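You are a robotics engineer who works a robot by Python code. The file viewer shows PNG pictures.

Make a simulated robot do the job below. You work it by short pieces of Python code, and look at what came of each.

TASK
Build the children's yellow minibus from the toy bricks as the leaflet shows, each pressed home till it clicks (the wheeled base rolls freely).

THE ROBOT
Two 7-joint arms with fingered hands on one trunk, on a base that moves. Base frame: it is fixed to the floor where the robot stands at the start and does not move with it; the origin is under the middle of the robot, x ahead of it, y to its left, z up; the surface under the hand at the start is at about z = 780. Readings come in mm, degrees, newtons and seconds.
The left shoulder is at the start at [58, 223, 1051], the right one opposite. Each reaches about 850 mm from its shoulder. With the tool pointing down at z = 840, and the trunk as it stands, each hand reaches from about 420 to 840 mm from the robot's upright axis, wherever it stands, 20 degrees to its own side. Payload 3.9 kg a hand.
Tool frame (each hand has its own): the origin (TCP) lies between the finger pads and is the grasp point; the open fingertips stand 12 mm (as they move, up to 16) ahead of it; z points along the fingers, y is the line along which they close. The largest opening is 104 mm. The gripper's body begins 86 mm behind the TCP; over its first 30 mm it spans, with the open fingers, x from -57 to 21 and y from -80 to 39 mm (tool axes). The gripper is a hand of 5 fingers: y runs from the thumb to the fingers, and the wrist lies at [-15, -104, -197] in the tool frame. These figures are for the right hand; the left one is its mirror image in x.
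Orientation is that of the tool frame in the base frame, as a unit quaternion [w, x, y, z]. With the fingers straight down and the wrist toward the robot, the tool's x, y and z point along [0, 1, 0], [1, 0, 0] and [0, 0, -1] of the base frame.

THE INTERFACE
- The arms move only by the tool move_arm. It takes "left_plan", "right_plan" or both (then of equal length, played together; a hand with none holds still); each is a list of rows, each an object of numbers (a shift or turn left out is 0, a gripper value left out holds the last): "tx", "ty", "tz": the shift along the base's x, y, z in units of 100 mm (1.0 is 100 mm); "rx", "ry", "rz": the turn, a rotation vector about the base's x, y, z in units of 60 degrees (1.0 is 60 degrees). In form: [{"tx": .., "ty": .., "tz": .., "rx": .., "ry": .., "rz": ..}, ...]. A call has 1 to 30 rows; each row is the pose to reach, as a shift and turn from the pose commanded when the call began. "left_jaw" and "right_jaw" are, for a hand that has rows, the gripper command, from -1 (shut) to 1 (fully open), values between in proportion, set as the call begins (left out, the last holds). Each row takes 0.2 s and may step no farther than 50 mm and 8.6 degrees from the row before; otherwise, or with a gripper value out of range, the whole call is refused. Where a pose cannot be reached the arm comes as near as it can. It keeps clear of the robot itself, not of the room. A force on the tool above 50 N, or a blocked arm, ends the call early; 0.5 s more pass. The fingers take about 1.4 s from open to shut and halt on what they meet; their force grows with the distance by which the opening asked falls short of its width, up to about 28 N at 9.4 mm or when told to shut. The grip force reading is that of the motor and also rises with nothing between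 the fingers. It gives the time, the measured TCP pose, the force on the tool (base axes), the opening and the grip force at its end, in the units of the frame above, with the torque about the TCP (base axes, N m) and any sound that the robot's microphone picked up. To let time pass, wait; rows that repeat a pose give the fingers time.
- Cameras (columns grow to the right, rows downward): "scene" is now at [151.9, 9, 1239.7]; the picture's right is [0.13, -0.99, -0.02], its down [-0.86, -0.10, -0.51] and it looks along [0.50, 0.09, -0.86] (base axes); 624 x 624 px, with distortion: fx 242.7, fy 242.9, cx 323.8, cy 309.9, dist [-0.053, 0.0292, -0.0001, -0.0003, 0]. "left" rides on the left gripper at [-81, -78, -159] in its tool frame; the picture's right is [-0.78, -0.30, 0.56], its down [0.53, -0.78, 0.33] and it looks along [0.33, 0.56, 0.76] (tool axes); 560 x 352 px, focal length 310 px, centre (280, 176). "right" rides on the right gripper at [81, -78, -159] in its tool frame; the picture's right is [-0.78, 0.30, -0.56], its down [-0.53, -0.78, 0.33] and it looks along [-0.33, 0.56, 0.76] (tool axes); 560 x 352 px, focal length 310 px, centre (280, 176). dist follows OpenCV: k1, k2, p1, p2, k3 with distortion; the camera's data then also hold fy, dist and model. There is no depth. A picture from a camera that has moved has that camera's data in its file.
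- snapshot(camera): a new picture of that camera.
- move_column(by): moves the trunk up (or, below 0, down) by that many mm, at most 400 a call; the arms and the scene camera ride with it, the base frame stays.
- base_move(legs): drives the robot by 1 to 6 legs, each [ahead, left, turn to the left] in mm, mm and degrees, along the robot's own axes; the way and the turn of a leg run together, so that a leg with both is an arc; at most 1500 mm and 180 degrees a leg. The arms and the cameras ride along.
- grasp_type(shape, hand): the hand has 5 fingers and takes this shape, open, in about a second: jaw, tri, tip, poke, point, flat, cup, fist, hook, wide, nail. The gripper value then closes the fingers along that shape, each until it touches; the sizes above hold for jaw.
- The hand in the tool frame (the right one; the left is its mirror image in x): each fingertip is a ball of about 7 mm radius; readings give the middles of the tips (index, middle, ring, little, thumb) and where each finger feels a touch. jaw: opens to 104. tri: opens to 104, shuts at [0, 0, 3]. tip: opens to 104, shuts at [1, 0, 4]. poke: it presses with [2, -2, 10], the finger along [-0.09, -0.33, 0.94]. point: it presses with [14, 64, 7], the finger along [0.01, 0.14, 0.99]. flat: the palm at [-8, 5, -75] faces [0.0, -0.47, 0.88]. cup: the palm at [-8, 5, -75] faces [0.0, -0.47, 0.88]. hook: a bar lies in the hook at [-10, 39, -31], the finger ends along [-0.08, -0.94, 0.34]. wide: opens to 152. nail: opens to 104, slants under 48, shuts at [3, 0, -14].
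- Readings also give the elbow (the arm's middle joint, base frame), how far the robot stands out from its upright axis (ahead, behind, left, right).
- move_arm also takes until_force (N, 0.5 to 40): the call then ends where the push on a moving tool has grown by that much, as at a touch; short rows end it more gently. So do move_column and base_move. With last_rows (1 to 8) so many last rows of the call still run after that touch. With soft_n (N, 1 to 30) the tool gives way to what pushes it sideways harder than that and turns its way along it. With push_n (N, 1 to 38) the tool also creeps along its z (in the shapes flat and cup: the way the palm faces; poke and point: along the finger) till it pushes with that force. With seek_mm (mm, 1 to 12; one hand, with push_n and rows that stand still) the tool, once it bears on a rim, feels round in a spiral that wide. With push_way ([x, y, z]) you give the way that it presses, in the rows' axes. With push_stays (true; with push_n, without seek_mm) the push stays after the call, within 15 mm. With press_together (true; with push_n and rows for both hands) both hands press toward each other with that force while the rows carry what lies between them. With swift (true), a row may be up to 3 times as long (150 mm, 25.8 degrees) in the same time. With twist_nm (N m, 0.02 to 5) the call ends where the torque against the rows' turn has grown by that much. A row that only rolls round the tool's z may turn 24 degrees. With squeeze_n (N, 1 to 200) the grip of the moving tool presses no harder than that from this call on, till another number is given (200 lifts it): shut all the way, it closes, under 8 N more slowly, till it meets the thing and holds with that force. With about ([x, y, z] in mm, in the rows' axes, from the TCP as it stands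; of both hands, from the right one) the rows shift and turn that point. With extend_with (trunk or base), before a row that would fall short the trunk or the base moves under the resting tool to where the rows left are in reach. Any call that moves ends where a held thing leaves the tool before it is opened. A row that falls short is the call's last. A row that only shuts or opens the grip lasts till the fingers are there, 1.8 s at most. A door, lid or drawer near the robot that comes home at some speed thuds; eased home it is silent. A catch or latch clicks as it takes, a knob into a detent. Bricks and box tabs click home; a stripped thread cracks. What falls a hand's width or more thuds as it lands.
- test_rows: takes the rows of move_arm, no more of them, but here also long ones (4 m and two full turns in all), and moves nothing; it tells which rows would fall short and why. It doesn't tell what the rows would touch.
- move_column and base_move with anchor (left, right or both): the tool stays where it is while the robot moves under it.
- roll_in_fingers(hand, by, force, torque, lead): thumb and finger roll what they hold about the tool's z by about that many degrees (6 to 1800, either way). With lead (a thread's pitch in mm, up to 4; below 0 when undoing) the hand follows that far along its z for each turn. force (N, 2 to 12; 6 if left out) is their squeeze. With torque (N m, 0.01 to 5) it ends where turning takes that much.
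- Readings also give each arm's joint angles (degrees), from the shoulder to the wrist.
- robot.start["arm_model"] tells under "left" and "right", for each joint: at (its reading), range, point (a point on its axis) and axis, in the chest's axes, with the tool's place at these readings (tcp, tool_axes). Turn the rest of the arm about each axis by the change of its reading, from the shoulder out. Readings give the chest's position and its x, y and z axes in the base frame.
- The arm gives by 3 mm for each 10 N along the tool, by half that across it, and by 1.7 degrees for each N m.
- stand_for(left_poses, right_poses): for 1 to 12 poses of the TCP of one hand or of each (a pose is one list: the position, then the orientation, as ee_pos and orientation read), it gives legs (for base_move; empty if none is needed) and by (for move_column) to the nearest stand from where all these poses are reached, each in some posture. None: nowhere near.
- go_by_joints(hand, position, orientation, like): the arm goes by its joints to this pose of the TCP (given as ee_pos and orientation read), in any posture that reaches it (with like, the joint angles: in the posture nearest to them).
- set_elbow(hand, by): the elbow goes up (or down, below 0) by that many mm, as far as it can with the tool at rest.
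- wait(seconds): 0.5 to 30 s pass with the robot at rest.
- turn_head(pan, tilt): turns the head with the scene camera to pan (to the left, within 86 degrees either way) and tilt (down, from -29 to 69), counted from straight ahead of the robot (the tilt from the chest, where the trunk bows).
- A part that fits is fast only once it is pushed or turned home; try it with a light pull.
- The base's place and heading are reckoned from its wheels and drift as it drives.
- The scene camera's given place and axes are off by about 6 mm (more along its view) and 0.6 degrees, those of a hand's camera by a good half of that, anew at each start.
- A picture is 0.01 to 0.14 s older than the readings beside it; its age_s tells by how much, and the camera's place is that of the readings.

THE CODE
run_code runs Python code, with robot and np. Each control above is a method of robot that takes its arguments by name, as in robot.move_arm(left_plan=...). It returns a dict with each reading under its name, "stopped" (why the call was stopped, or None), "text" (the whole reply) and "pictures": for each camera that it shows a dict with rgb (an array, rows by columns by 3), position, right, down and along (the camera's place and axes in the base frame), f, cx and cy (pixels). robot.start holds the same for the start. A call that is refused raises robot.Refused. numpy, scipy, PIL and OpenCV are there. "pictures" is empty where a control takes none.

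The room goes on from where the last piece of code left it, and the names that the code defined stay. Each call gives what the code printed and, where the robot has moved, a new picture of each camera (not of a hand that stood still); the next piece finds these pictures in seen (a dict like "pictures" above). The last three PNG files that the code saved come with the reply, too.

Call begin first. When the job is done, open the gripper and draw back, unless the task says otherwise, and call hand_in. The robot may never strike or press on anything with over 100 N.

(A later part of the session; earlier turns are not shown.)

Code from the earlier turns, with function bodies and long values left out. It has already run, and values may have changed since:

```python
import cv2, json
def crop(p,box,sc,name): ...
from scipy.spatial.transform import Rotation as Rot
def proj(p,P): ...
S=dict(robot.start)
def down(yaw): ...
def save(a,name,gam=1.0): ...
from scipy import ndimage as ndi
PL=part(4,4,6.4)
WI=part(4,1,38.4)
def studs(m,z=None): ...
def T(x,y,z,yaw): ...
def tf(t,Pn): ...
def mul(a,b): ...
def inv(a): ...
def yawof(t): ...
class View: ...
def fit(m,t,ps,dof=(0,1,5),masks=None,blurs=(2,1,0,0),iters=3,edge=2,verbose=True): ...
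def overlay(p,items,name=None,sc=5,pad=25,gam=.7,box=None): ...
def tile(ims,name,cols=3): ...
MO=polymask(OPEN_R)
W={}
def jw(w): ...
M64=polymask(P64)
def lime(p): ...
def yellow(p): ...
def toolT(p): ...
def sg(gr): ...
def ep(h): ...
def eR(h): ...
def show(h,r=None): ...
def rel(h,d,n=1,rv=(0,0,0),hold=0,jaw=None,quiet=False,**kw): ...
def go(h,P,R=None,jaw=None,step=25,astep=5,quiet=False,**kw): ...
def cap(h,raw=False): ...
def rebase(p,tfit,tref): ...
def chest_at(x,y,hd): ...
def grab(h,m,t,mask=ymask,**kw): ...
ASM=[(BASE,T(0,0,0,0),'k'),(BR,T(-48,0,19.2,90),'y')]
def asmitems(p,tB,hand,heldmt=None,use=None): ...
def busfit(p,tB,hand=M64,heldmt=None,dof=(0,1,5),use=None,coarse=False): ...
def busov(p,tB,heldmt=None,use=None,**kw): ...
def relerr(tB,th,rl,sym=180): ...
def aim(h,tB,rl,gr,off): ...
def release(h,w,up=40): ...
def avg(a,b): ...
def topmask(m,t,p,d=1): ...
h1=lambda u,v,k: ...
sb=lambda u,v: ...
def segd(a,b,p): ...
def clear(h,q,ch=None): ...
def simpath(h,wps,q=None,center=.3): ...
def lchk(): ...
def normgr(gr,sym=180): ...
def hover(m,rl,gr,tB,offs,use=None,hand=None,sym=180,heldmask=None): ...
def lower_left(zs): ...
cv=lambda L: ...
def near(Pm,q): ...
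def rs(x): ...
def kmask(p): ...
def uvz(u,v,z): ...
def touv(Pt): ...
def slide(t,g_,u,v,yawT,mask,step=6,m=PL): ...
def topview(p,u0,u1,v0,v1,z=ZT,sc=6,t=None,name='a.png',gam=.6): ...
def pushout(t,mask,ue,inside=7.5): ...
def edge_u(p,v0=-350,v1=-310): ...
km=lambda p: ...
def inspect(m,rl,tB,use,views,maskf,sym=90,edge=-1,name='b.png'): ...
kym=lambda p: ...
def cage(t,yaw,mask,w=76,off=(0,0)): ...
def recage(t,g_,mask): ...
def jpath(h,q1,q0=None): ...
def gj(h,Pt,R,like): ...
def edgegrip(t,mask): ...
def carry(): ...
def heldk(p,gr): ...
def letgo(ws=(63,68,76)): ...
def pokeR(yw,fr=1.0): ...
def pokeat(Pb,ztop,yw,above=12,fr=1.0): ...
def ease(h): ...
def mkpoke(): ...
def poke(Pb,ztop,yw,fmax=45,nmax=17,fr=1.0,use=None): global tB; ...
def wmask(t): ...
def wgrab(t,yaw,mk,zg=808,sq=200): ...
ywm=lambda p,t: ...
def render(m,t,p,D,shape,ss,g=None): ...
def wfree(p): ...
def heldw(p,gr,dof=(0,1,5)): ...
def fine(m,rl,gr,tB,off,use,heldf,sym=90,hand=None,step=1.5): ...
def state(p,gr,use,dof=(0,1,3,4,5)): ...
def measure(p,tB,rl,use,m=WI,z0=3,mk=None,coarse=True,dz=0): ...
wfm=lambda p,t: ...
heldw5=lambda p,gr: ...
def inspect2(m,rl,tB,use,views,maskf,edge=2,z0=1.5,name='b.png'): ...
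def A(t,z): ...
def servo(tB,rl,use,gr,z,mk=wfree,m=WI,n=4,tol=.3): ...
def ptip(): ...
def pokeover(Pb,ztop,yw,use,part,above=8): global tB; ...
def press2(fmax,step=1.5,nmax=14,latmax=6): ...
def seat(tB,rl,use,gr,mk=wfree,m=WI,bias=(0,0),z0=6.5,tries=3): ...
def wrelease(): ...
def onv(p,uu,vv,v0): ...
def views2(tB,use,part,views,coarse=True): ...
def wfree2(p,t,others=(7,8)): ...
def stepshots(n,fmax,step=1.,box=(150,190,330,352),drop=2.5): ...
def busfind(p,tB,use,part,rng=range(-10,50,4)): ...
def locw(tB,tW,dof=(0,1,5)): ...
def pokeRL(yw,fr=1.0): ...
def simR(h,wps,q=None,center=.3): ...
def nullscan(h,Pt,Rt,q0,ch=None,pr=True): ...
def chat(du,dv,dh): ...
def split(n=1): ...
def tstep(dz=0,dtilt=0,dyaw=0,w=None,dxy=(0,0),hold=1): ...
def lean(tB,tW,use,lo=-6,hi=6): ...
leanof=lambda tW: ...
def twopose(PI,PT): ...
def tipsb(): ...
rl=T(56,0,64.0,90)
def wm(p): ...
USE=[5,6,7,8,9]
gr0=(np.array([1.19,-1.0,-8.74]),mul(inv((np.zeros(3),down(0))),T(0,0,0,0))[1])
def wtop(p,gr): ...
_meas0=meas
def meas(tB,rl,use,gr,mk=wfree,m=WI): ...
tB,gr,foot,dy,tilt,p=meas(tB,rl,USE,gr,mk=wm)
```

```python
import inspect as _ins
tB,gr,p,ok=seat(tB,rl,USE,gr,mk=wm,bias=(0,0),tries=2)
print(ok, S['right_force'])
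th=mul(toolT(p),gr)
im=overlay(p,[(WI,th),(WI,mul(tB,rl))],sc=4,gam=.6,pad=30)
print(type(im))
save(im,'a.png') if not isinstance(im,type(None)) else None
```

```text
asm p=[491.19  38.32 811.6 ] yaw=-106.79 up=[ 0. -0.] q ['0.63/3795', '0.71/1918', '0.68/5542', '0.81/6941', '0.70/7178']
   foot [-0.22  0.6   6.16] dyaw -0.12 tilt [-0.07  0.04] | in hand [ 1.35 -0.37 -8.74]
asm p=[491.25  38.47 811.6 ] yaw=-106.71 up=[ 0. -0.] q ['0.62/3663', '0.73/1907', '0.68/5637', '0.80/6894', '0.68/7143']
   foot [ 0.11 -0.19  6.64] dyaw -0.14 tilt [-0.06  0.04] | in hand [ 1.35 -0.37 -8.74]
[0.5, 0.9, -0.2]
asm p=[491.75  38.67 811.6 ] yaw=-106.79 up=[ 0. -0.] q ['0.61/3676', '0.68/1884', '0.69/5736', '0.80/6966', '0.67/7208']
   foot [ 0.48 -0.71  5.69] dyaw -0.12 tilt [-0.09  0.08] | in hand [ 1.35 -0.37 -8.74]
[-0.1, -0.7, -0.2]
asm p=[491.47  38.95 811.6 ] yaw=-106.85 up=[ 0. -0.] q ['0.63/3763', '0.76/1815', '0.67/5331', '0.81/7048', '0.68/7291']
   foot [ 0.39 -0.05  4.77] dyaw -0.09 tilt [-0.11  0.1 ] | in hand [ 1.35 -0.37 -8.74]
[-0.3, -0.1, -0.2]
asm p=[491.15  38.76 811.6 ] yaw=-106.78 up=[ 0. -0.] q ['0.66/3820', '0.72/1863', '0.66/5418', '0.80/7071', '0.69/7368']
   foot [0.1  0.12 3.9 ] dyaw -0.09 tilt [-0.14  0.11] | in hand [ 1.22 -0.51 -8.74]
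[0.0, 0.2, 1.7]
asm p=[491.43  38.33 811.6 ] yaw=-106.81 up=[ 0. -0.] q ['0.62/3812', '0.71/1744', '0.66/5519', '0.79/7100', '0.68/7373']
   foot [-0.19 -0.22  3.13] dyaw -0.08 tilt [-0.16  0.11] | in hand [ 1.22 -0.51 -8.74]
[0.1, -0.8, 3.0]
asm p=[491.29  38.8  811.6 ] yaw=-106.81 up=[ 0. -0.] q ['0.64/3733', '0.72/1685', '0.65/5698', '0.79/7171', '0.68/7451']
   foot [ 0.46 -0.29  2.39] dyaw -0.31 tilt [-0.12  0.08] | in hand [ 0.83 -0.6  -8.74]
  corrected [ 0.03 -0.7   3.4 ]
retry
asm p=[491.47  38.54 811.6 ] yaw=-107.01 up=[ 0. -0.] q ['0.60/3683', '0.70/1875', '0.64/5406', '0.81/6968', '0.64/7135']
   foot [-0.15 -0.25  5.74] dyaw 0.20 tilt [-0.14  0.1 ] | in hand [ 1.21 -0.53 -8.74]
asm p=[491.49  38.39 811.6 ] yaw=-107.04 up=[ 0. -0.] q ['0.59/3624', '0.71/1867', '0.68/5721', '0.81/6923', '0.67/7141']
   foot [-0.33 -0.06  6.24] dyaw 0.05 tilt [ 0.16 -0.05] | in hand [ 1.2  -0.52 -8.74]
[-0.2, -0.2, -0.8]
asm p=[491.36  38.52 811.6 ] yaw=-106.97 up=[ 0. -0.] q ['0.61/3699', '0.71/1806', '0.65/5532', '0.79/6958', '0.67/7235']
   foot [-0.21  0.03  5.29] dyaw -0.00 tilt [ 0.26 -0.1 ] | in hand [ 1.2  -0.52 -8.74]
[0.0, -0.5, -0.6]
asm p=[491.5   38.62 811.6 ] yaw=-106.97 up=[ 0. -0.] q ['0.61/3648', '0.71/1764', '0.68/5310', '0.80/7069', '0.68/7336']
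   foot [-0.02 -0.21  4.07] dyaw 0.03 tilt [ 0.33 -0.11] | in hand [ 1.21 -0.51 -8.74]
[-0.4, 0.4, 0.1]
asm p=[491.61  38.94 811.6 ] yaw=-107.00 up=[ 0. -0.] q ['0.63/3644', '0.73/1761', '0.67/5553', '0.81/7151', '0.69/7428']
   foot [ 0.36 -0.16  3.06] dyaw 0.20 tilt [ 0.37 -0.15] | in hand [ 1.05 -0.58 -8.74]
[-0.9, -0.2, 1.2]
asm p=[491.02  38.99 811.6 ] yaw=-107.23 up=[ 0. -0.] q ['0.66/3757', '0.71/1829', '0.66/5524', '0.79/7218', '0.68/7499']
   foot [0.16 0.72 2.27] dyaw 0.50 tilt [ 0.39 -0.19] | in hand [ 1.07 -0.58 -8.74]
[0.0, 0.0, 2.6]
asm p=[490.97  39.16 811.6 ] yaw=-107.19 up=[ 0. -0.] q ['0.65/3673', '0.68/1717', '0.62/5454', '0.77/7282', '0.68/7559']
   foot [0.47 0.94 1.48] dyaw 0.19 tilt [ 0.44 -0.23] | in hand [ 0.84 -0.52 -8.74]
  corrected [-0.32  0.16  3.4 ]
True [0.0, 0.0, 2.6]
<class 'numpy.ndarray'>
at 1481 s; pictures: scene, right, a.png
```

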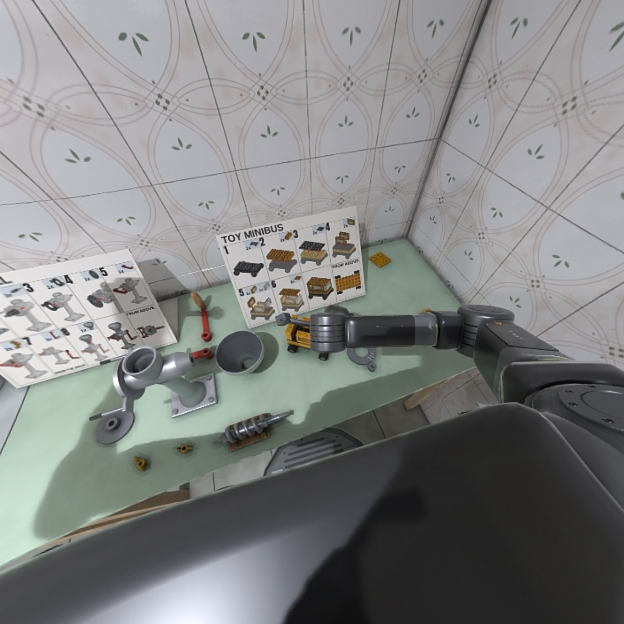

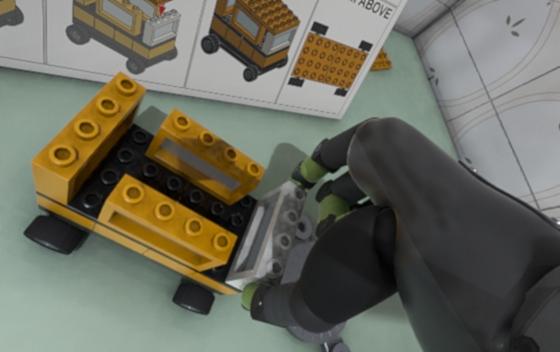

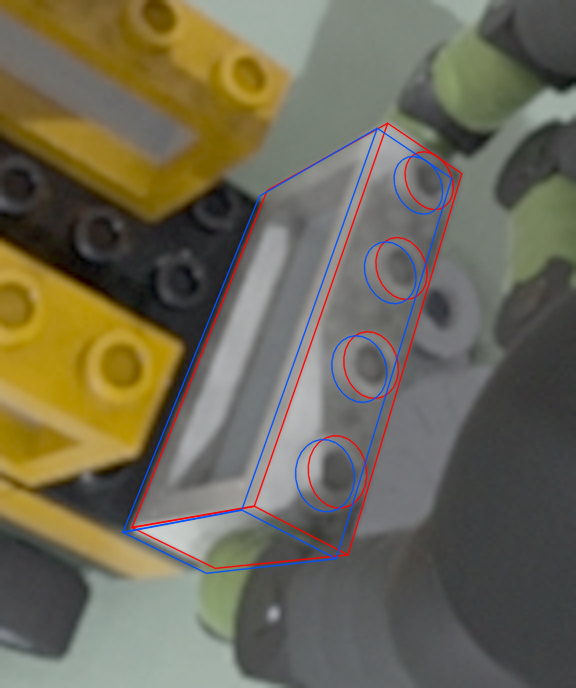

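```python
c,tot=press2(4.6,step=1.0,nmax=5,latmax=3)
tB,gr2,foot,dy,tilt,p=meas(tB,rl,USE,gr,wm,WI)
th=mul(toolT(p),gr2)
save(overlay(p,[(WI,th),(WI,mul(tB,rl))],sc=4,gam=.6,pad=30),'a.png')
```

```text
1.0 [475.5 -15.8 869.5] [-0.4 -0.1  2.8] [-0.7, 35.8, 4.2] ['right_touch: [[-0.3, 31.2, 3.0], -, -, -, [0.3, -32.3, 3.0]]']
2.0 [475.1 -16.9 868. ] [0.5 0.2 4.5] [-0.7, 35.8, 4.2] ['right_touch: [[0.2, 30.8, 3.9], -, -, -, [-0.2, -31.9, 2.2]]']
3.0 [475.4 -16.  868.1] [-1.3  0.9  7.2] [0.0, 34.9, 4.3] ['right_touch: [[0.4, 31.2, 4.5], -, -, -, [0.2, -32.6, 3.6]]']
asm p=[491.    41.13 811.6 ] yaw=-107.05 up=[ 0. -0.] q ['0.43/3833', '0.45/1883', '0.50/5632', '0.66/7508', '0.60/7955']
   foot [ 4.21  1.6  -1.52] dyaw -0.71 tilt [ 0.44 -0.23] | in hand [-1.   -0.25 -8.76]
at 1483 s; pictures: scene, a.png
```

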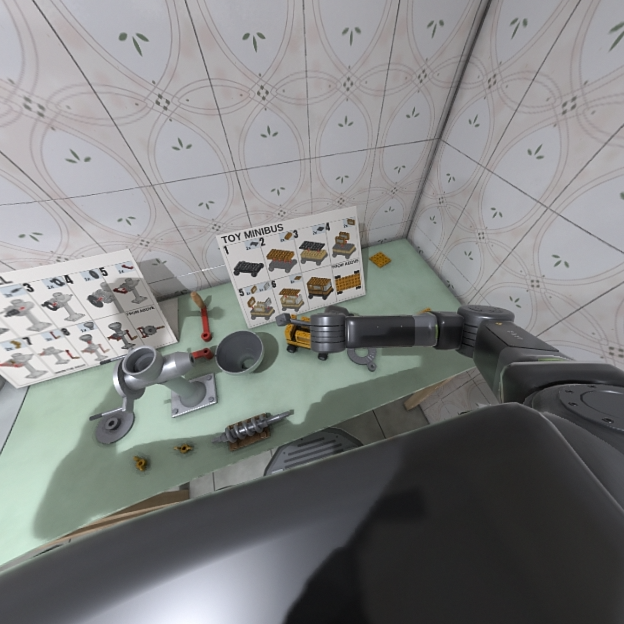

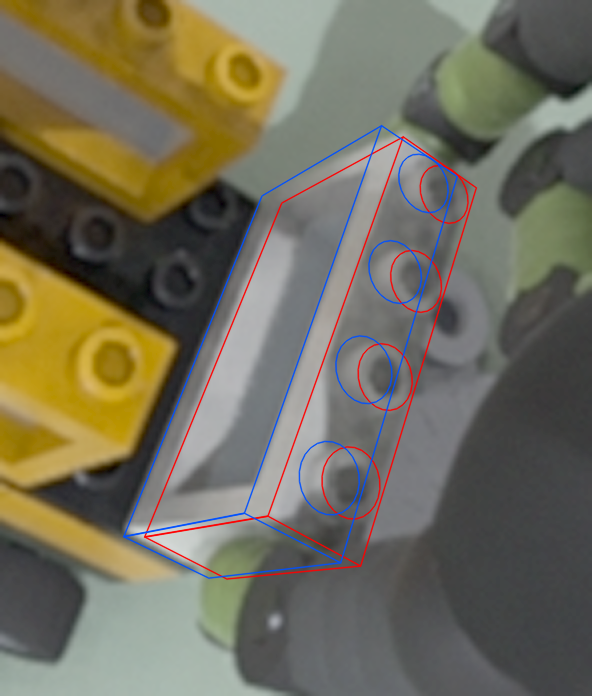

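```python
ease('right')
p=cap('right')
t1=busfit(p,tB,heldmt=(WI,mul(tB,rl)),use=USE,dof=(0,1,2,5),coarse=True); q=rebase(p,t1,T(0,0,0,0))
mk=wm(p)
tW=(rl[0]+[0,0,2.5],rl[1])
t=fit(WI,tW,q,masks=[mk],dof=(0,1,5),iters=5,edge=-1)
print(t[0]-rl[0])
tile([overlay(q,[(WI,t),(WI,tW)],sc=5,gam=.6,pad=30), overlay(q,[],sc=2,gam=.6) if False else crop(q,200,160,340,330,sc=5) if False else overlay(q,[(WI,tW)],sc=5,gam=.6,pad=30)],'a.png')
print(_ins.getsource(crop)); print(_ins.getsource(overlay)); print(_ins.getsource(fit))
```

```text
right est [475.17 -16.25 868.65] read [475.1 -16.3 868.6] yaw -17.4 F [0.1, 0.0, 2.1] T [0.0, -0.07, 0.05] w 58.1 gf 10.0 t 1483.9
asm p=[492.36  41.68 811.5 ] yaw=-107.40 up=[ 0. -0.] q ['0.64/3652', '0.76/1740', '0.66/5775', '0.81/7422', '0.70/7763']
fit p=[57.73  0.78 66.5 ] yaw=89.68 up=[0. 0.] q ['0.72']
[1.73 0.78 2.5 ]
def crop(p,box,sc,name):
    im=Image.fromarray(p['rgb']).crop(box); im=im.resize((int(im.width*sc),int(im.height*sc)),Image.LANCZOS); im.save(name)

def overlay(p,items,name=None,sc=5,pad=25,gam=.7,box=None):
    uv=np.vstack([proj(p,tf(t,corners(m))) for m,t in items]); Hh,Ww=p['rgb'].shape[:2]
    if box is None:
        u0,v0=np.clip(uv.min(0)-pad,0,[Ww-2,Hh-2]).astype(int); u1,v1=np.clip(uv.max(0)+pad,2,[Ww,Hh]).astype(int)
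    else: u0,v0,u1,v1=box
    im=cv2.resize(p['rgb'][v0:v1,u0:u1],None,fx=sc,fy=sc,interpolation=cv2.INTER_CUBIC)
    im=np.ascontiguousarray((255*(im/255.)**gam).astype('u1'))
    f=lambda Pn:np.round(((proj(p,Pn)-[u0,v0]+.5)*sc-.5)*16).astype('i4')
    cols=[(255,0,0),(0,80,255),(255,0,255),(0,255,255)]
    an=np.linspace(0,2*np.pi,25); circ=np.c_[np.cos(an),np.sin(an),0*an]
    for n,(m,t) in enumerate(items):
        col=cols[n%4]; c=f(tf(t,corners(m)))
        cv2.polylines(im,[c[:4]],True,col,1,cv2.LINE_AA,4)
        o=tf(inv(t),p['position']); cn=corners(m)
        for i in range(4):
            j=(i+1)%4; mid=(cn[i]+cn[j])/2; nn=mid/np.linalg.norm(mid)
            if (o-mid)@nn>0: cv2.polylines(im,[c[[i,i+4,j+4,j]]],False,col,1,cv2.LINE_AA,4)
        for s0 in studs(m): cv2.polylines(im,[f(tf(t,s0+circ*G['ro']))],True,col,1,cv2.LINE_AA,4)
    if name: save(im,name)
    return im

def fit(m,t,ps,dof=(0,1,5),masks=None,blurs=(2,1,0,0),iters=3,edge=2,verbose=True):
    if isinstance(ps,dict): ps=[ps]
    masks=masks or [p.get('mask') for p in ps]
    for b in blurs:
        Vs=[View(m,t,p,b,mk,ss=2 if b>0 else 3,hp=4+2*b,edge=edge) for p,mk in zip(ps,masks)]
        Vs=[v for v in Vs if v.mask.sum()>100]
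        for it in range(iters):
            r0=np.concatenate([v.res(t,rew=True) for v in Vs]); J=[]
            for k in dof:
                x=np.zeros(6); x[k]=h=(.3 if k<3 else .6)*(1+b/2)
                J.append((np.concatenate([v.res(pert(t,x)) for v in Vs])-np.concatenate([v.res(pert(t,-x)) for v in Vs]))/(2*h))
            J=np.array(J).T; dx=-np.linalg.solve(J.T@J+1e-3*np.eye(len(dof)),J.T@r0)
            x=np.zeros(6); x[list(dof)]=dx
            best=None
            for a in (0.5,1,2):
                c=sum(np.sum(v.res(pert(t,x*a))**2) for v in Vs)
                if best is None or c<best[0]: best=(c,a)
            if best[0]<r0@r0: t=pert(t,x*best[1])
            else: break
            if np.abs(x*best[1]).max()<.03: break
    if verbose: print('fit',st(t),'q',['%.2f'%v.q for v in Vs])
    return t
at 1484 s; pictures: scene, a.png
```

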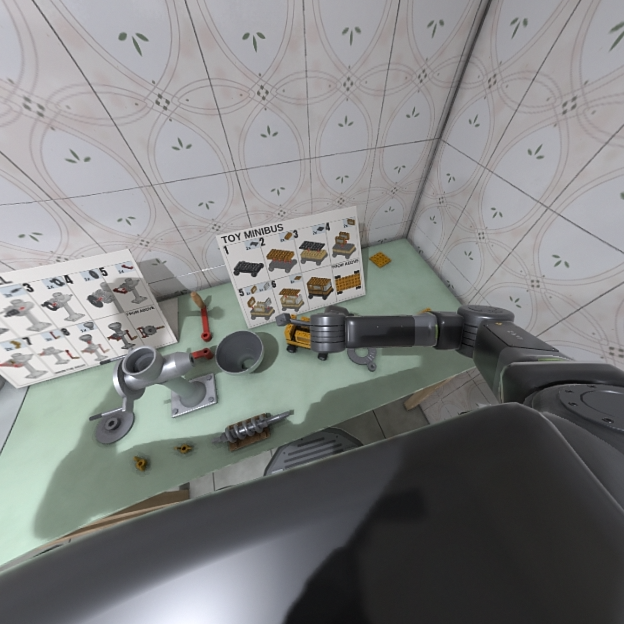

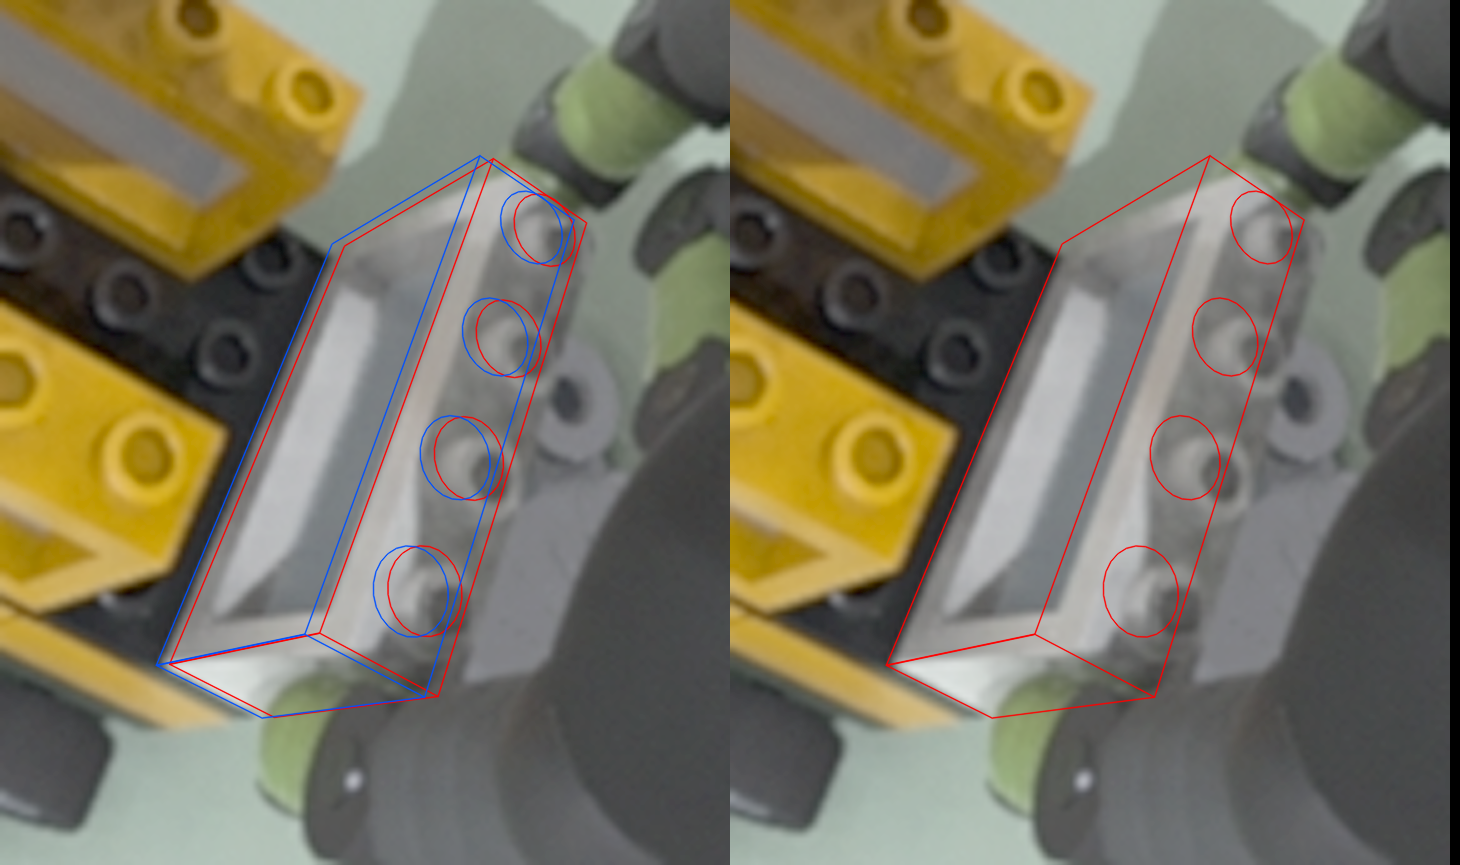

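```python
tB=T(*t1[0][:2],811.6,yawof(t1))
WHITE=lambda q,tW: wm(q)
c0=np.r_[rl[0][:2],25.6]
def lpose(an,dz):
    Rr=Rot.from_euler('y',an,degrees=True); return (c0+[0,0,dz]+Rr.apply(rl[0]-c0),Rr*rl[1])
tB,tW,im=lean(tB,lpose(5,2.5),USE)
save(im,'a.png')
```

```text
asm p=[490.84  41.77 811.19] yaw=-107.40 up=[ 0. -0.] q ['0.65/3612', '0.76/1757', '0.65/5522', '0.81/7412', '0.70/7764']
   lean 7.4 deg, foot 2.9 mm, q 0.69
at 1484 s; pictures: a.png
```

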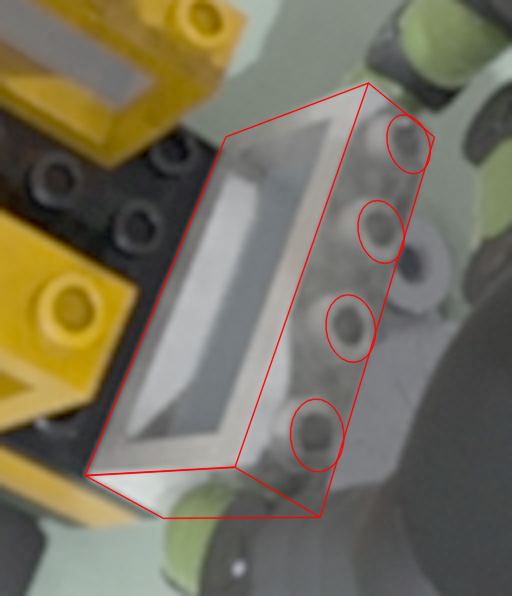

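```python
def rightw(an,dz=0):
    c=tf(tB,c0+[0,0,2.5]); rv=tB[1].apply([0,an,0]); Rr=Rot.from_rotvec(rv,degrees=True)
    P=c+Rr.apply(ep('right')-c)+[0,0,dz]
    go('right',P,Rr*eR('right'),step=.8,astep=.9,quiet=True); rel('right',[0,0,0],hold=1,quiet=True); print(S['right_force'],S['right_ft_torque'])
ims=[]
for k in range(2):
    an=-min(3.7,leanof(tW))
    rightw(an)
    tB,tW,im=lean(tB,lpose(leanof(tW)+an,2.5),USE,lo=-3,hi=4.5); ims.append(im)
tile(ims,'a.png')
```

```text
[0.1, 0.4, 1.0] [0.01, -0.02, 0.01]
asm p=[491.84  42.03 810.55] yaw=-107.29 up=[ 0. -0.] q ['0.64/4113', '0.75/1718', '0.68/5573', '0.82/7487', '0.73/7644']
   lean 3.7 deg, foot 2.4 mm, q 0.65
[-0.6, 0.4, 0.4] [-0.02, -0.06, 0.03]
asm p=[493.07  41.9  811.49] yaw=-107.38 up=[ 0. -0.] q ['0.65/4310', '0.77/1491', '0.66/5439', '0.83/7551', '0.74/7428']
   lean 1.2 deg, foot 1.6 mm, q 0.62
at 1488 s; pictures: scene, right, a.png
```

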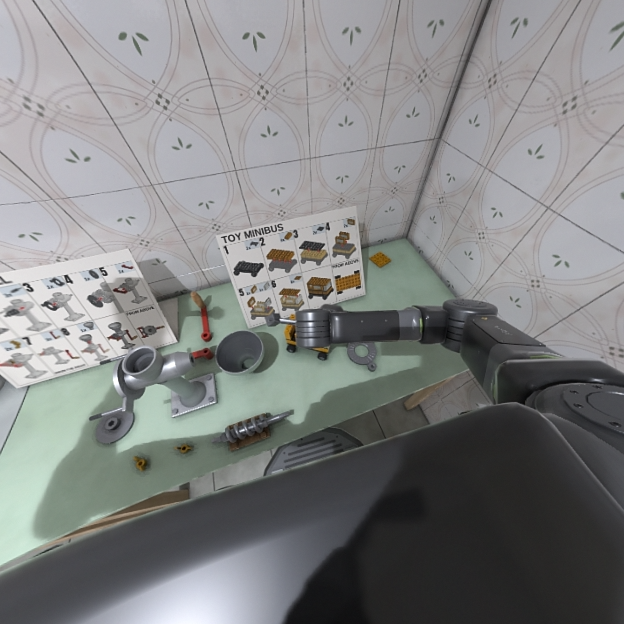

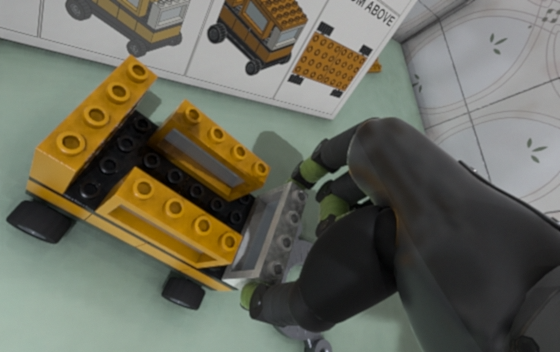

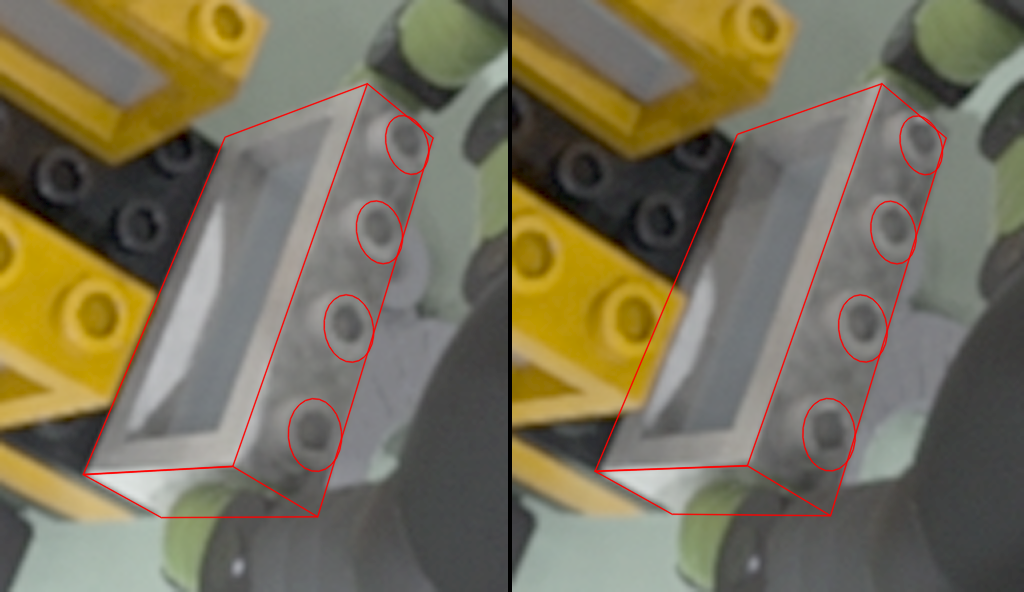

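```python
rightw(-0.7,dz=-.5)
wrelease()
tB,tW,im=lean(tB,lpose(0,2),USE,lo=-4.5,hi=4.5)
save(im,'a.png'); show('right')
```

```text
[-0.7, -0.9, 1.2] [0.02, 0.0, 0.02]
right est [476.1  -12.82 869.08] read [475.9 -13.2 869.2] yaw -17.2 F [-0.7, -0.9, 1.2] T [0.02, 0.0, 0.02] w 58.1 gf 10.2 t 1488.6
asm p=[491.33  39.48 810.16] yaw=-107.56 up=[ 0. -0.] q ['0.62/3627', '0.72/1313', '0.65/4839', '0.81/5360', '0.70/5089']
   lean -2.5 deg, foot -0.1 mm, q 0.61
right est [476.17 -12.88 908.26] read [476.5 -12.5 907.9] yaw -17.2 F [0.1, 0.7, 0.2] T [-0.02, -0.01, 0.01] w 86.5 gf 0.0 t 1494.0
at 1494 s; pictures: scene, right, a.png
```

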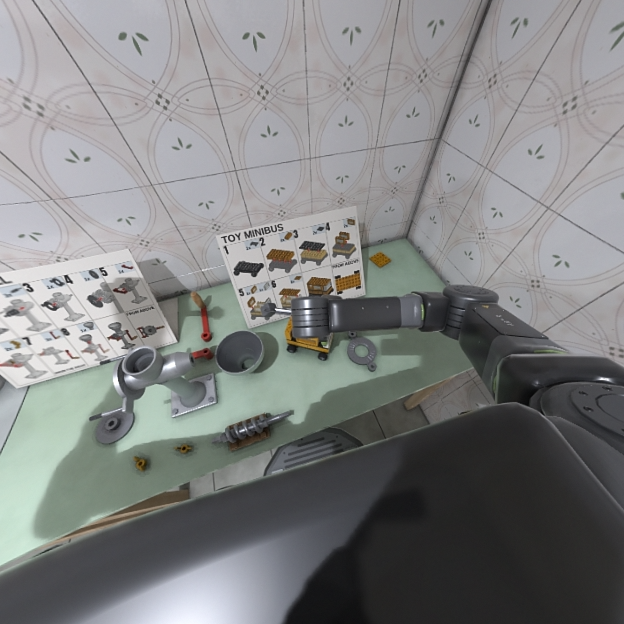

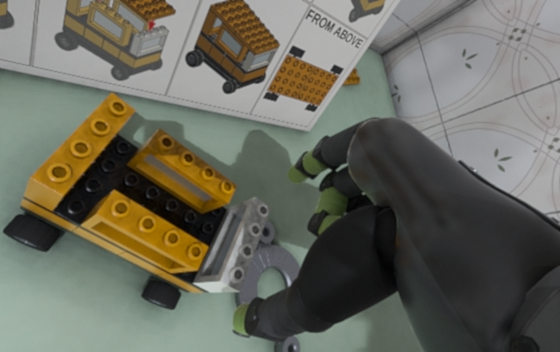

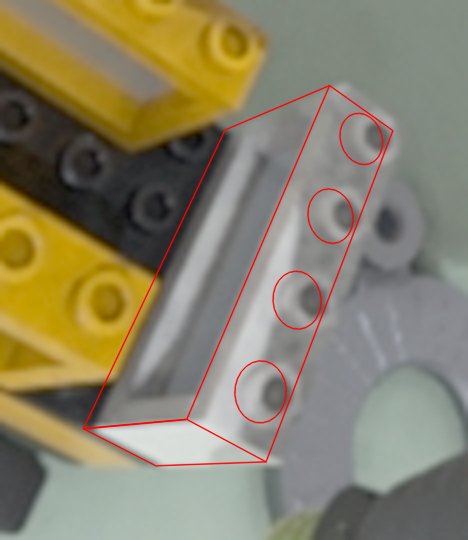

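```python
rel('right',[0,0,25],n=3,quiet=True)
tB,V2=views2(tB,USE,(WI,lpose(0,2)),[((130,0,125),0),((60,10,125),35),((20,12,120),71)])
tile([overlay(q,[(WI,lpose(0,2.2))],sc=5,gam=.8,pad=20) for q in V2],'a.png')
```

```text
asm p=[491.93  40.83 811.6 ] yaw=-107.22 up=[ 0. -0.] q ['0.72/2080', '0.50/2925', '0.71/5150', '0.81/4169', '0.64/863']
asm p=[492.11  40.92 811.09] yaw=-107.19 up=[ 0. -0.] q ['0.72/2053', '0.65/2732', '0.72/5138', '0.81/4164', '0.67/857']
asm p=[492.19  40.35 811.6 ] yaw=-107.27 up=[ 0. -0.] q ['0.67/1091', '0.67/1593', '0.68/3320', '0.82/3894', '0.76/3287']
asm p=[492.46  40.42 810.94] yaw=-107.26 up=[ 0. -0.] q ['0.68/1074', '0.67/1638', '0.67/3305', '0.82/3871', '0.74/3269']
asm p=[493.27  41.2  811.6 ] yaw=-107.13 up=[ 0. -0.] q ['0.74/848', '0.65/1638', '0.73/3386', '0.81/3588', '0.80/2545']
asm p=[493.53  41.37 811.02] yaw=-107.13 up=[ 0. -0.] q ['0.73/869', '0.68/1583', '0.73/3375', '0.81/3575', '0.80/2526']
at 1503 s; pictures: scene, right
```

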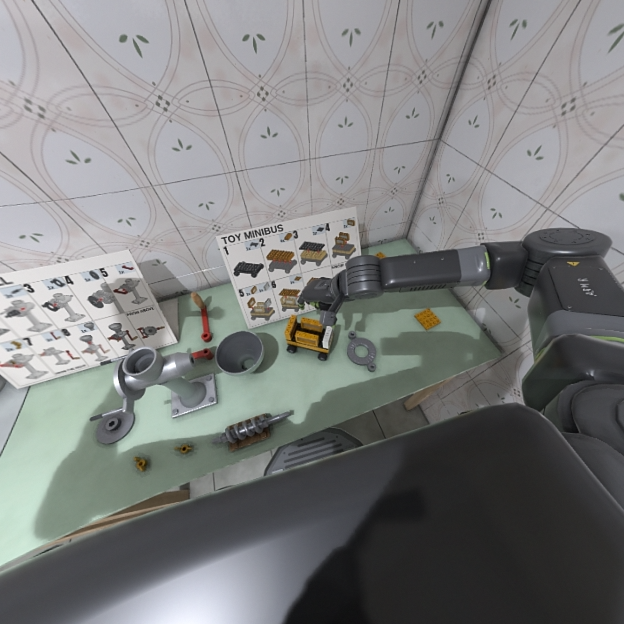

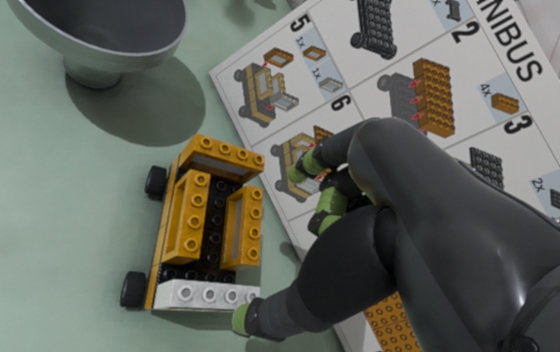

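```python
tile([overlay(q,[(WI,lpose(0,2.2))],sc=4,gam=1.0,pad=15) for q in V2],'a.png')
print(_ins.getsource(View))
```

```text
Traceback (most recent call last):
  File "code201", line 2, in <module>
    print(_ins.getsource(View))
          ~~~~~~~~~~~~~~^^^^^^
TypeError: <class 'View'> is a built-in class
at 1503 s; pictures: a.png
```

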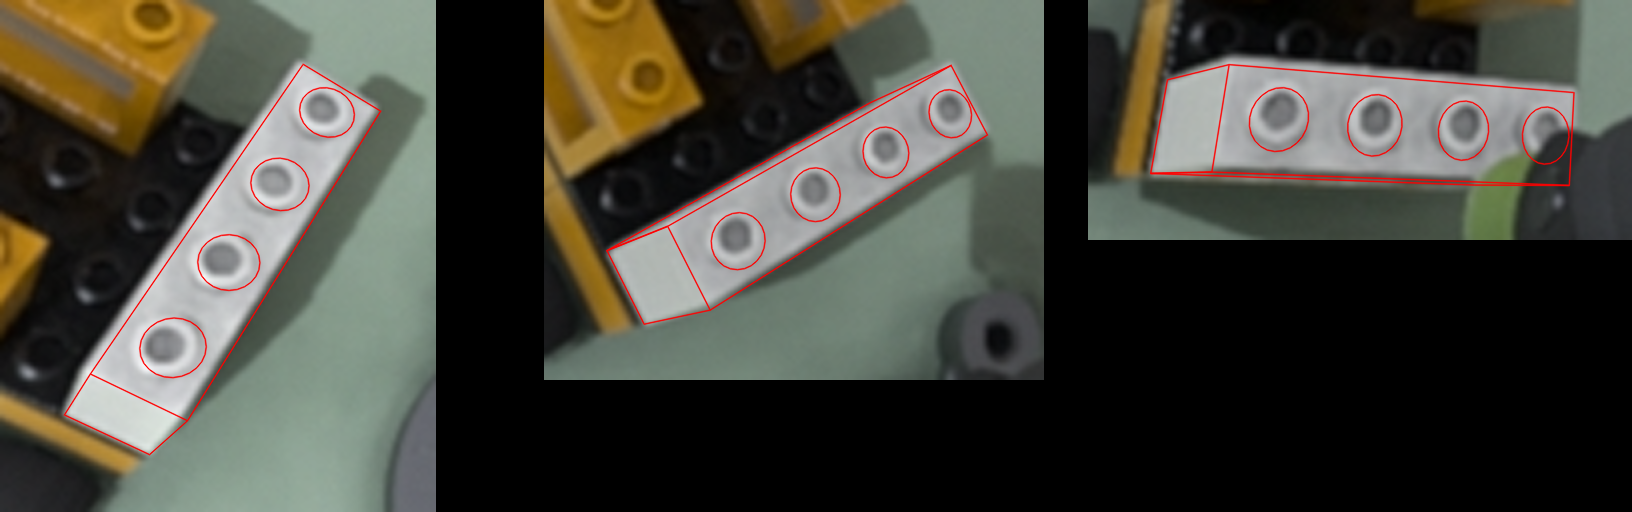

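```python
Ms=[wfree(q)&M64&MO|False for q in V2]
Ms=[wm(q)&MO for q in V2]
t=fit(WI,lpose(-1,2.2),V2,masks=Ms,dof=range(6),iters=5,edge=2)
print(t[0]-rl[0], 'foot',tf(t,[0,0,-38.4])-c0,'lean',leanof(t))
tW=lpose(-1.3,2.4)
print(S['right_fingertips'])
r=rel('right',[0,0,0],hold=2,jaw=jw(55.5),squeeze_n=200,quiet=True)
print(S['right_fingertips'],S['right_grip_width'])
PT=np.array([52.6,1.0,76.9]); PI=np.array([-13.2,23.0,74.6])
P,R=twopose(PI,PT); print(P,R.as_matrix().round(3))
go('right',P+[0,0,8],R,step=5,astep=2)
print(tipsb())
```

```text
fit p=[54.98 -1.2  69.28] yaw=89.75 up=[-2.49 -0.52] q ['0.95', '0.93', '0.93']
[-1.02 -1.2   5.28] foot [ 0.65 -0.85  5.32] lean -2.49048637884849
[[-0.1, 49.5, 3.8], [-8.3, -4.1, -47.1], [-24.7, -6.6, -54.5], [-36.5, -8.4, -62.4], [-0.4, -49.9, 3.1]]
[[0.1, 35.0, 4.1], [-8.3, -4.1, -47.1], [-24.7, -6.6, -54.5], [-37.5, -7.7, -62.3], [0.6, -35.7, 2.6]] 54.6
[499.43  19.34 890.84] [[-0.81  0.58 -0.01]
 [ 0.58  0.81 -0.01]
 [ 0.   -0.02 -1.  ]]
right est [499.08  19.11 899.14] read [498.3  18.6 899.8] yaw 54.3 F [0.5, 0.4, -0.7] T [0.01, 0.0, -0.01] w 54.8 gf 0.0 t 1506.6
(array([-13.49,  22.88,  82.72]), array([53.32, -0.09, 85.68]))
at 1507 s; pictures: scene, right
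```

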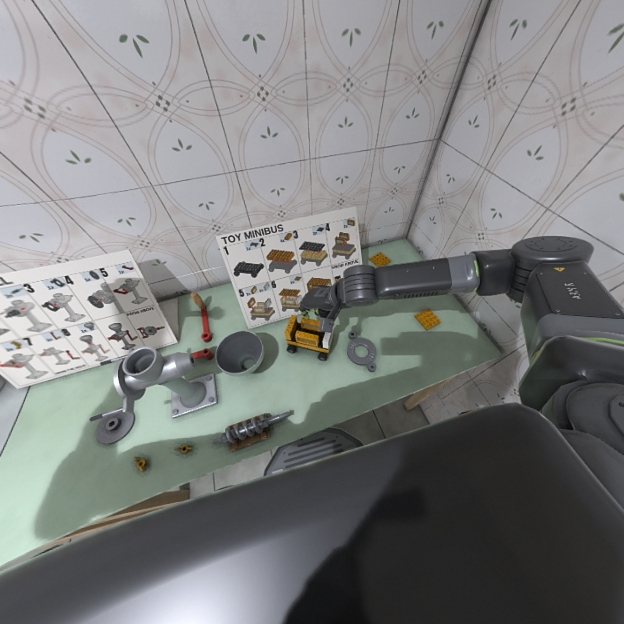

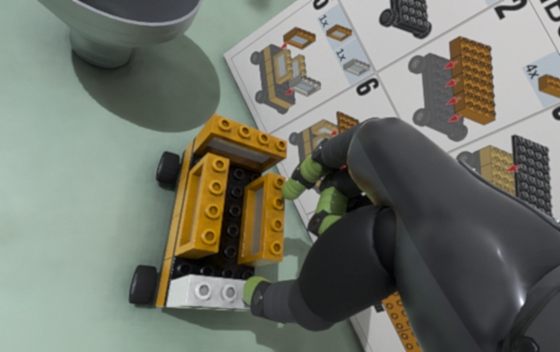

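```python
rel('right',[0,0,35],n=4,quiet=True)
tB,V3=views2(tB,USE,(WI,lpose(-2,3)),[((110,40,122),0),((110,-85,105),0)])
VV=V2+V3; Ms=[wm(q)&MO for q in VV]
t=fit(WI,lpose(-2,3),VV,masks=Ms,dof=range(6),iters=6,edge=2)
print(t[0]-rl[0], 'foot',tf(t,[0,0,-38.4])-c0,'lean',leanof(t))
t2=fit(WI,lpose(-2,3),V3,masks=Ms[3:],dof=range(6),iters=6,edge=2)
print(t2[0]-rl[0], 'foot',tf(t2,[0,0,-38.4])-c0,'lean',leanof(t2))
tile([overlay(q,[(WI,t2)],sc=5,gam=.8,pad=20) for q in V3],'a.png')
```

```text
asm p=[492.59  41.14 811.6 ] yaw=-107.49 up=[ 0. -0.] q ['0.68/2624', '0.65/4015', '0.58/5185', '0.69/3268', '0.69/255']
asm p=[492.28  40.85 815.92] yaw=-107.72 up=[ 0. -0.] q ['0.69/2655', '0.68/4186', '0.57/5379', '0.74/3326', '0.47/245']
asm p=[492.45  40.5  811.6 ] yaw=-107.30 up=[ 0. -0.] q ['0.70/781', '0.78/872', '0.75/3803', '0.87/4686', '0.78/4590']
asm p=[492.72  40.51 811.21] yaw=-107.32 up=[ 0. -0.] q ['0.70/787', '0.77/940', '0.76/3796', '0.87/4670', '0.80/4568']
fit p=[54.97 -0.88 68.35] yaw=89.77 up=[-2.88 -0.49] q ['0.95', '0.92', '0.94', '0.69', '0.88']
[-1.03 -0.88  4.35] foot [ 0.9  -0.56  4.4 ] lean -2.8807117422781103
fit p=[54.21 -0.57 67.28] yaw=90.04 up=[-2.37  0.37] q ['0.86', '0.67']
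[-1.79 -0.57  3.28] foot [-0.2  -0.82  3.32] lean -2.372803088617556
at 1515 s; pictures: scene, right, a.png
```

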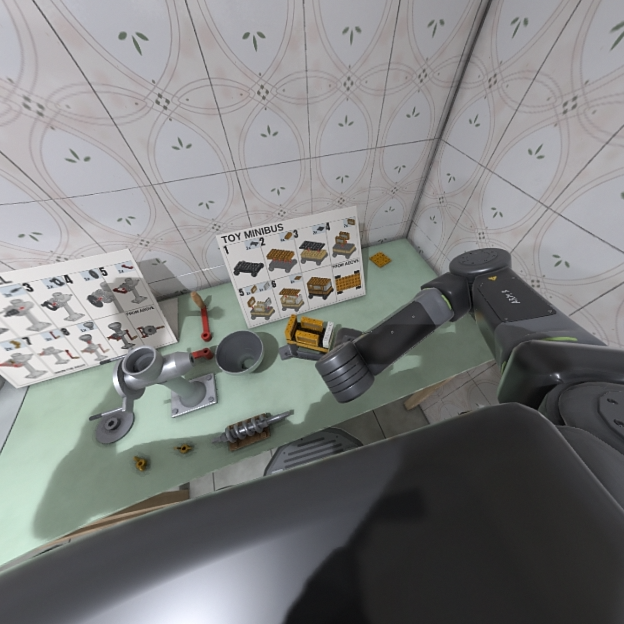

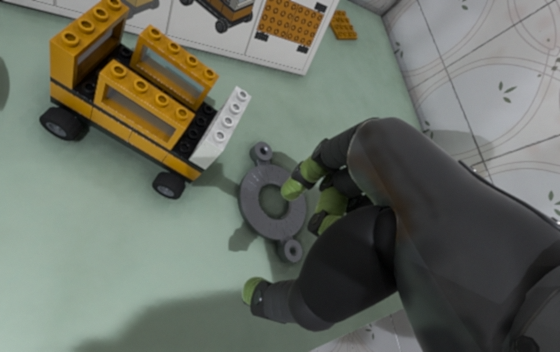

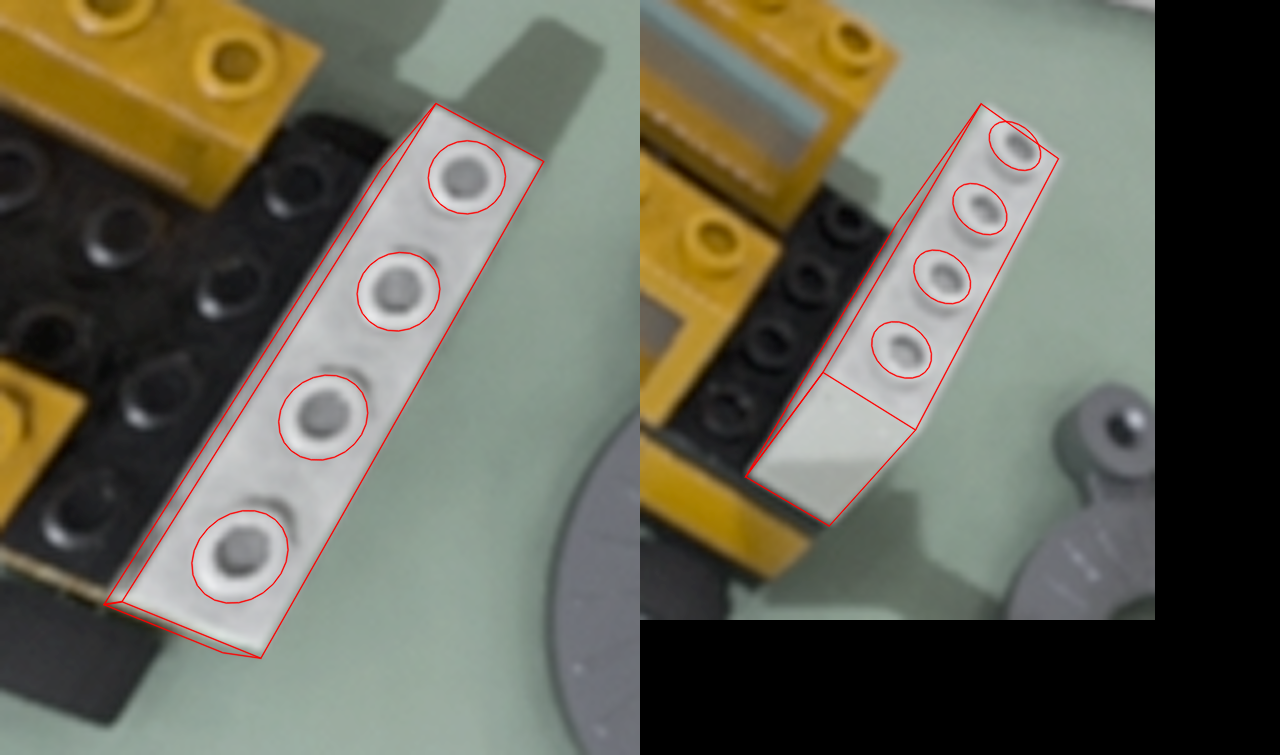

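```python
tW=lpose(-2.4,3.3)
go('right',tf(tB,(40,-10,120)),down(yawof(tB)+90+35),step=10,astep=4,quiet=True)
go('right',tf(tB,(20,12,112)),down(yawof(tB)+90+71),step=10,astep=4,quiet=True)
PT=np.array([52.2,0.7,77.8]); PI=np.array([-13.2,23.0,74.6])
P,R=twopose(PI,PT)
go('right',P+[0,0,5],R,step=4,astep=2)
for k in range(2):
    p=cap('right'); t1=busfit(p,tB,heldmt=(WI,mul(tB,tW)),use=USE,dof=(0,1,5)); tB=T(*t1[0][:2],811.6,yawof(t1))
    P,R=twopose(PI,PT); go('right',P+[0,0,5-k],R,step=1.5,astep=1); print(tipsb())
tB_,tW_,im=lean(tB,tW,USE,lo=-3,hi=3); save(im,'a.png')
```

```text
right est [498.5   19.01 896.17] read [498.5  19.4 896. ] yaw 53.9 F [-0.4, -1.0, 0.1] T [-0.06, -0.02, 0.01] w 54.8 gf 0.1 t 1521.5
asm p=[493.74  41.27 811.6 ] yaw=-107.25 up=[ 0. -0.] q ['0.73/936', '0.62/1731', '0.67/3617', '0.81/4543', '0.79/3159']
right est [499.3   19.58 896.32] read [498.6  19.8 896.4] yaw 53.9 F [-0.3, -0.7, -0.2] T [0.0, 0.02, 0.03] w 54.8 gf 0.0 t 1522.0
(array([-13.95,  22.9 ,  79.49]), array([52.72, -0.37, 83.27]))
asm p=[494.66  41.26 811.6 ] yaw=-107.21 up=[ 0. -0.] q ['0.71/938', '0.62/1686', '0.67/3619', '0.82/4538', '0.79/3113']
right est [500.34  19.5  895.17] read [499.8  19.5 894.7] yaw 53.9 F [-0.5, 0.5, 0.1] T [-0.01, -0.01, 0.0] w 54.8 gf 0.0 t 1522.6
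(array([-13.91,  23.03,  78.34]), array([52.76, -0.25, 82.12]))
asm p=[491.98  40.48 811.65] yaw=-107.22 up=[ 0. -0.] q ['0.75/945', '0.51/1633', '0.66/3741', '0.81/4576', '0.80/3197']
   lean -1.7 deg, foot 2.1 mm, q 0.87
at 1523 s; pictures: scene, right, a.png
```

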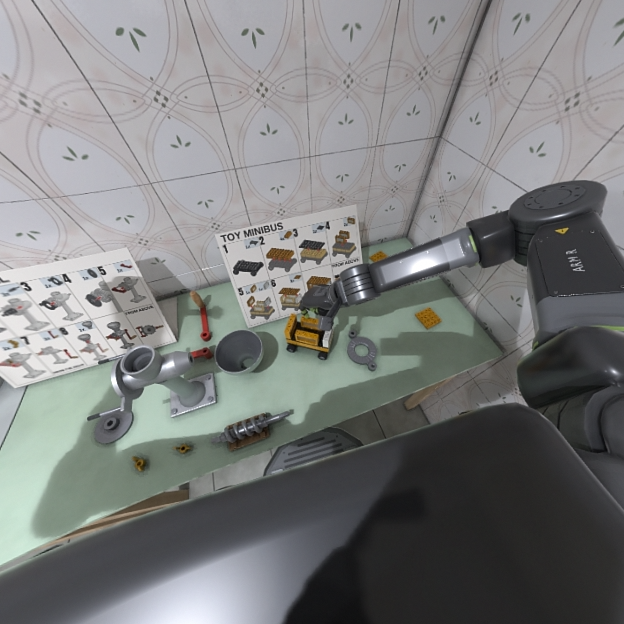

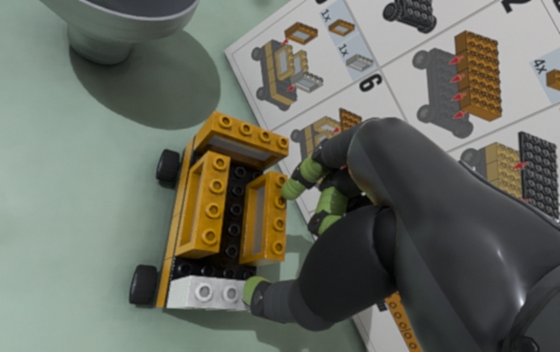

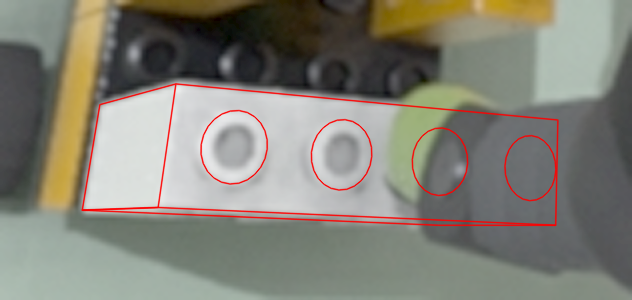

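```python
def tipsc():
    global tB
    p=cap('right'); t1=busfit(p,tB,heldmt=(WI,mul(tB,tW)),use=USE,dof=(0,1,5),coarse=True); tB=T(*t1[0][:2],811.6,yawof(t1))
    f=np.array(S['right_fingertips']); a=[tf(inv(tB),tf(toolT(p),f[i])) for i in (0,4)]; print('   tips',a); return a
a=tipsc(); a=tipsc()
```

```text
asm p=[493.37  41.02 811.6 ] yaw=-107.18 up=[ 0. -0.] q ['0.75/962', '0.61/1713', '0.65/3742', '0.81/4584', '0.80/3189']
   tips [array([-14.31,  23.95,  78.39]), array([52.35,  0.62, 82.17])]
asm p=[493.35  41.02 811.6 ] yaw=-107.19 up=[ 0. -0.] q ['0.76/959', '0.63/1746', '0.64/3686', '0.81/4582', '0.81/3181']
   tips [array([-14.32,  23.97,  78.39]), array([52.34,  0.65, 82.17])]
at 1523 s; pictures: none, as the robot has not moved
```

```python
tstep(-1.5,dxy=(.3,-.5))
for k in range(5):
    c=tstep(-1)
    if c or S['right_force'][2]>3: break
a=tipsc()
tB_,tW,im=lean(tB,tW,USE,lo=-3,hi=3); save(im,'a.png')
```

```text
z 893.8 F [0.1, 1.2, 0.4] index -0.0 thumb 0.4 w 54.8 [0.1, 35.0, 4.1] [0.2, -36.4, 2.7] ['right_touch: [-, -, -, -, [-5.0, -38.7, 10.4]]']
z 893.6 F [-0.2, 0.0, 1.5] index -0.1 thumb 1.6 w 56.4 [0.1, 35.0, 4.1] [0.2, -36.4, 2.7] ['right_touch: [-, -, -, -, [-4.6, -38.5, 10.9]]']
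z 893.4 F [-0.3, -0.1, 3.6] index -0.4 thumb 4.0 w 56.9 [0.1, 35.0, 4.1] [-0.5, -36.6, 2.4] ['right_touch: [-, -, -, -, [-5.3, -40.1, 10.9]]']
asm p=[491.99  39.52 811.6 ] yaw=-107.28 up=[ 0. -0.] q ['0.78/969', '0.63/1630', '0.63/3802', '0.80/4747', '0.78/3252']
   tips [array([-15.89,  24.3 ,  74.89]), array([52.  ,  1.84, 78.89])]
asm p=[492.28  39.63 811.53] yaw=-107.27 up=[ 0. -0.] q ['0.77/949', '0.65/1820', '0.66/3756', '0.81/4687', '0.80/3209']
   lean -1.4 deg, foot 2.3 mm, q 0.91
at 1524 s; pictures: scene, a.png
```

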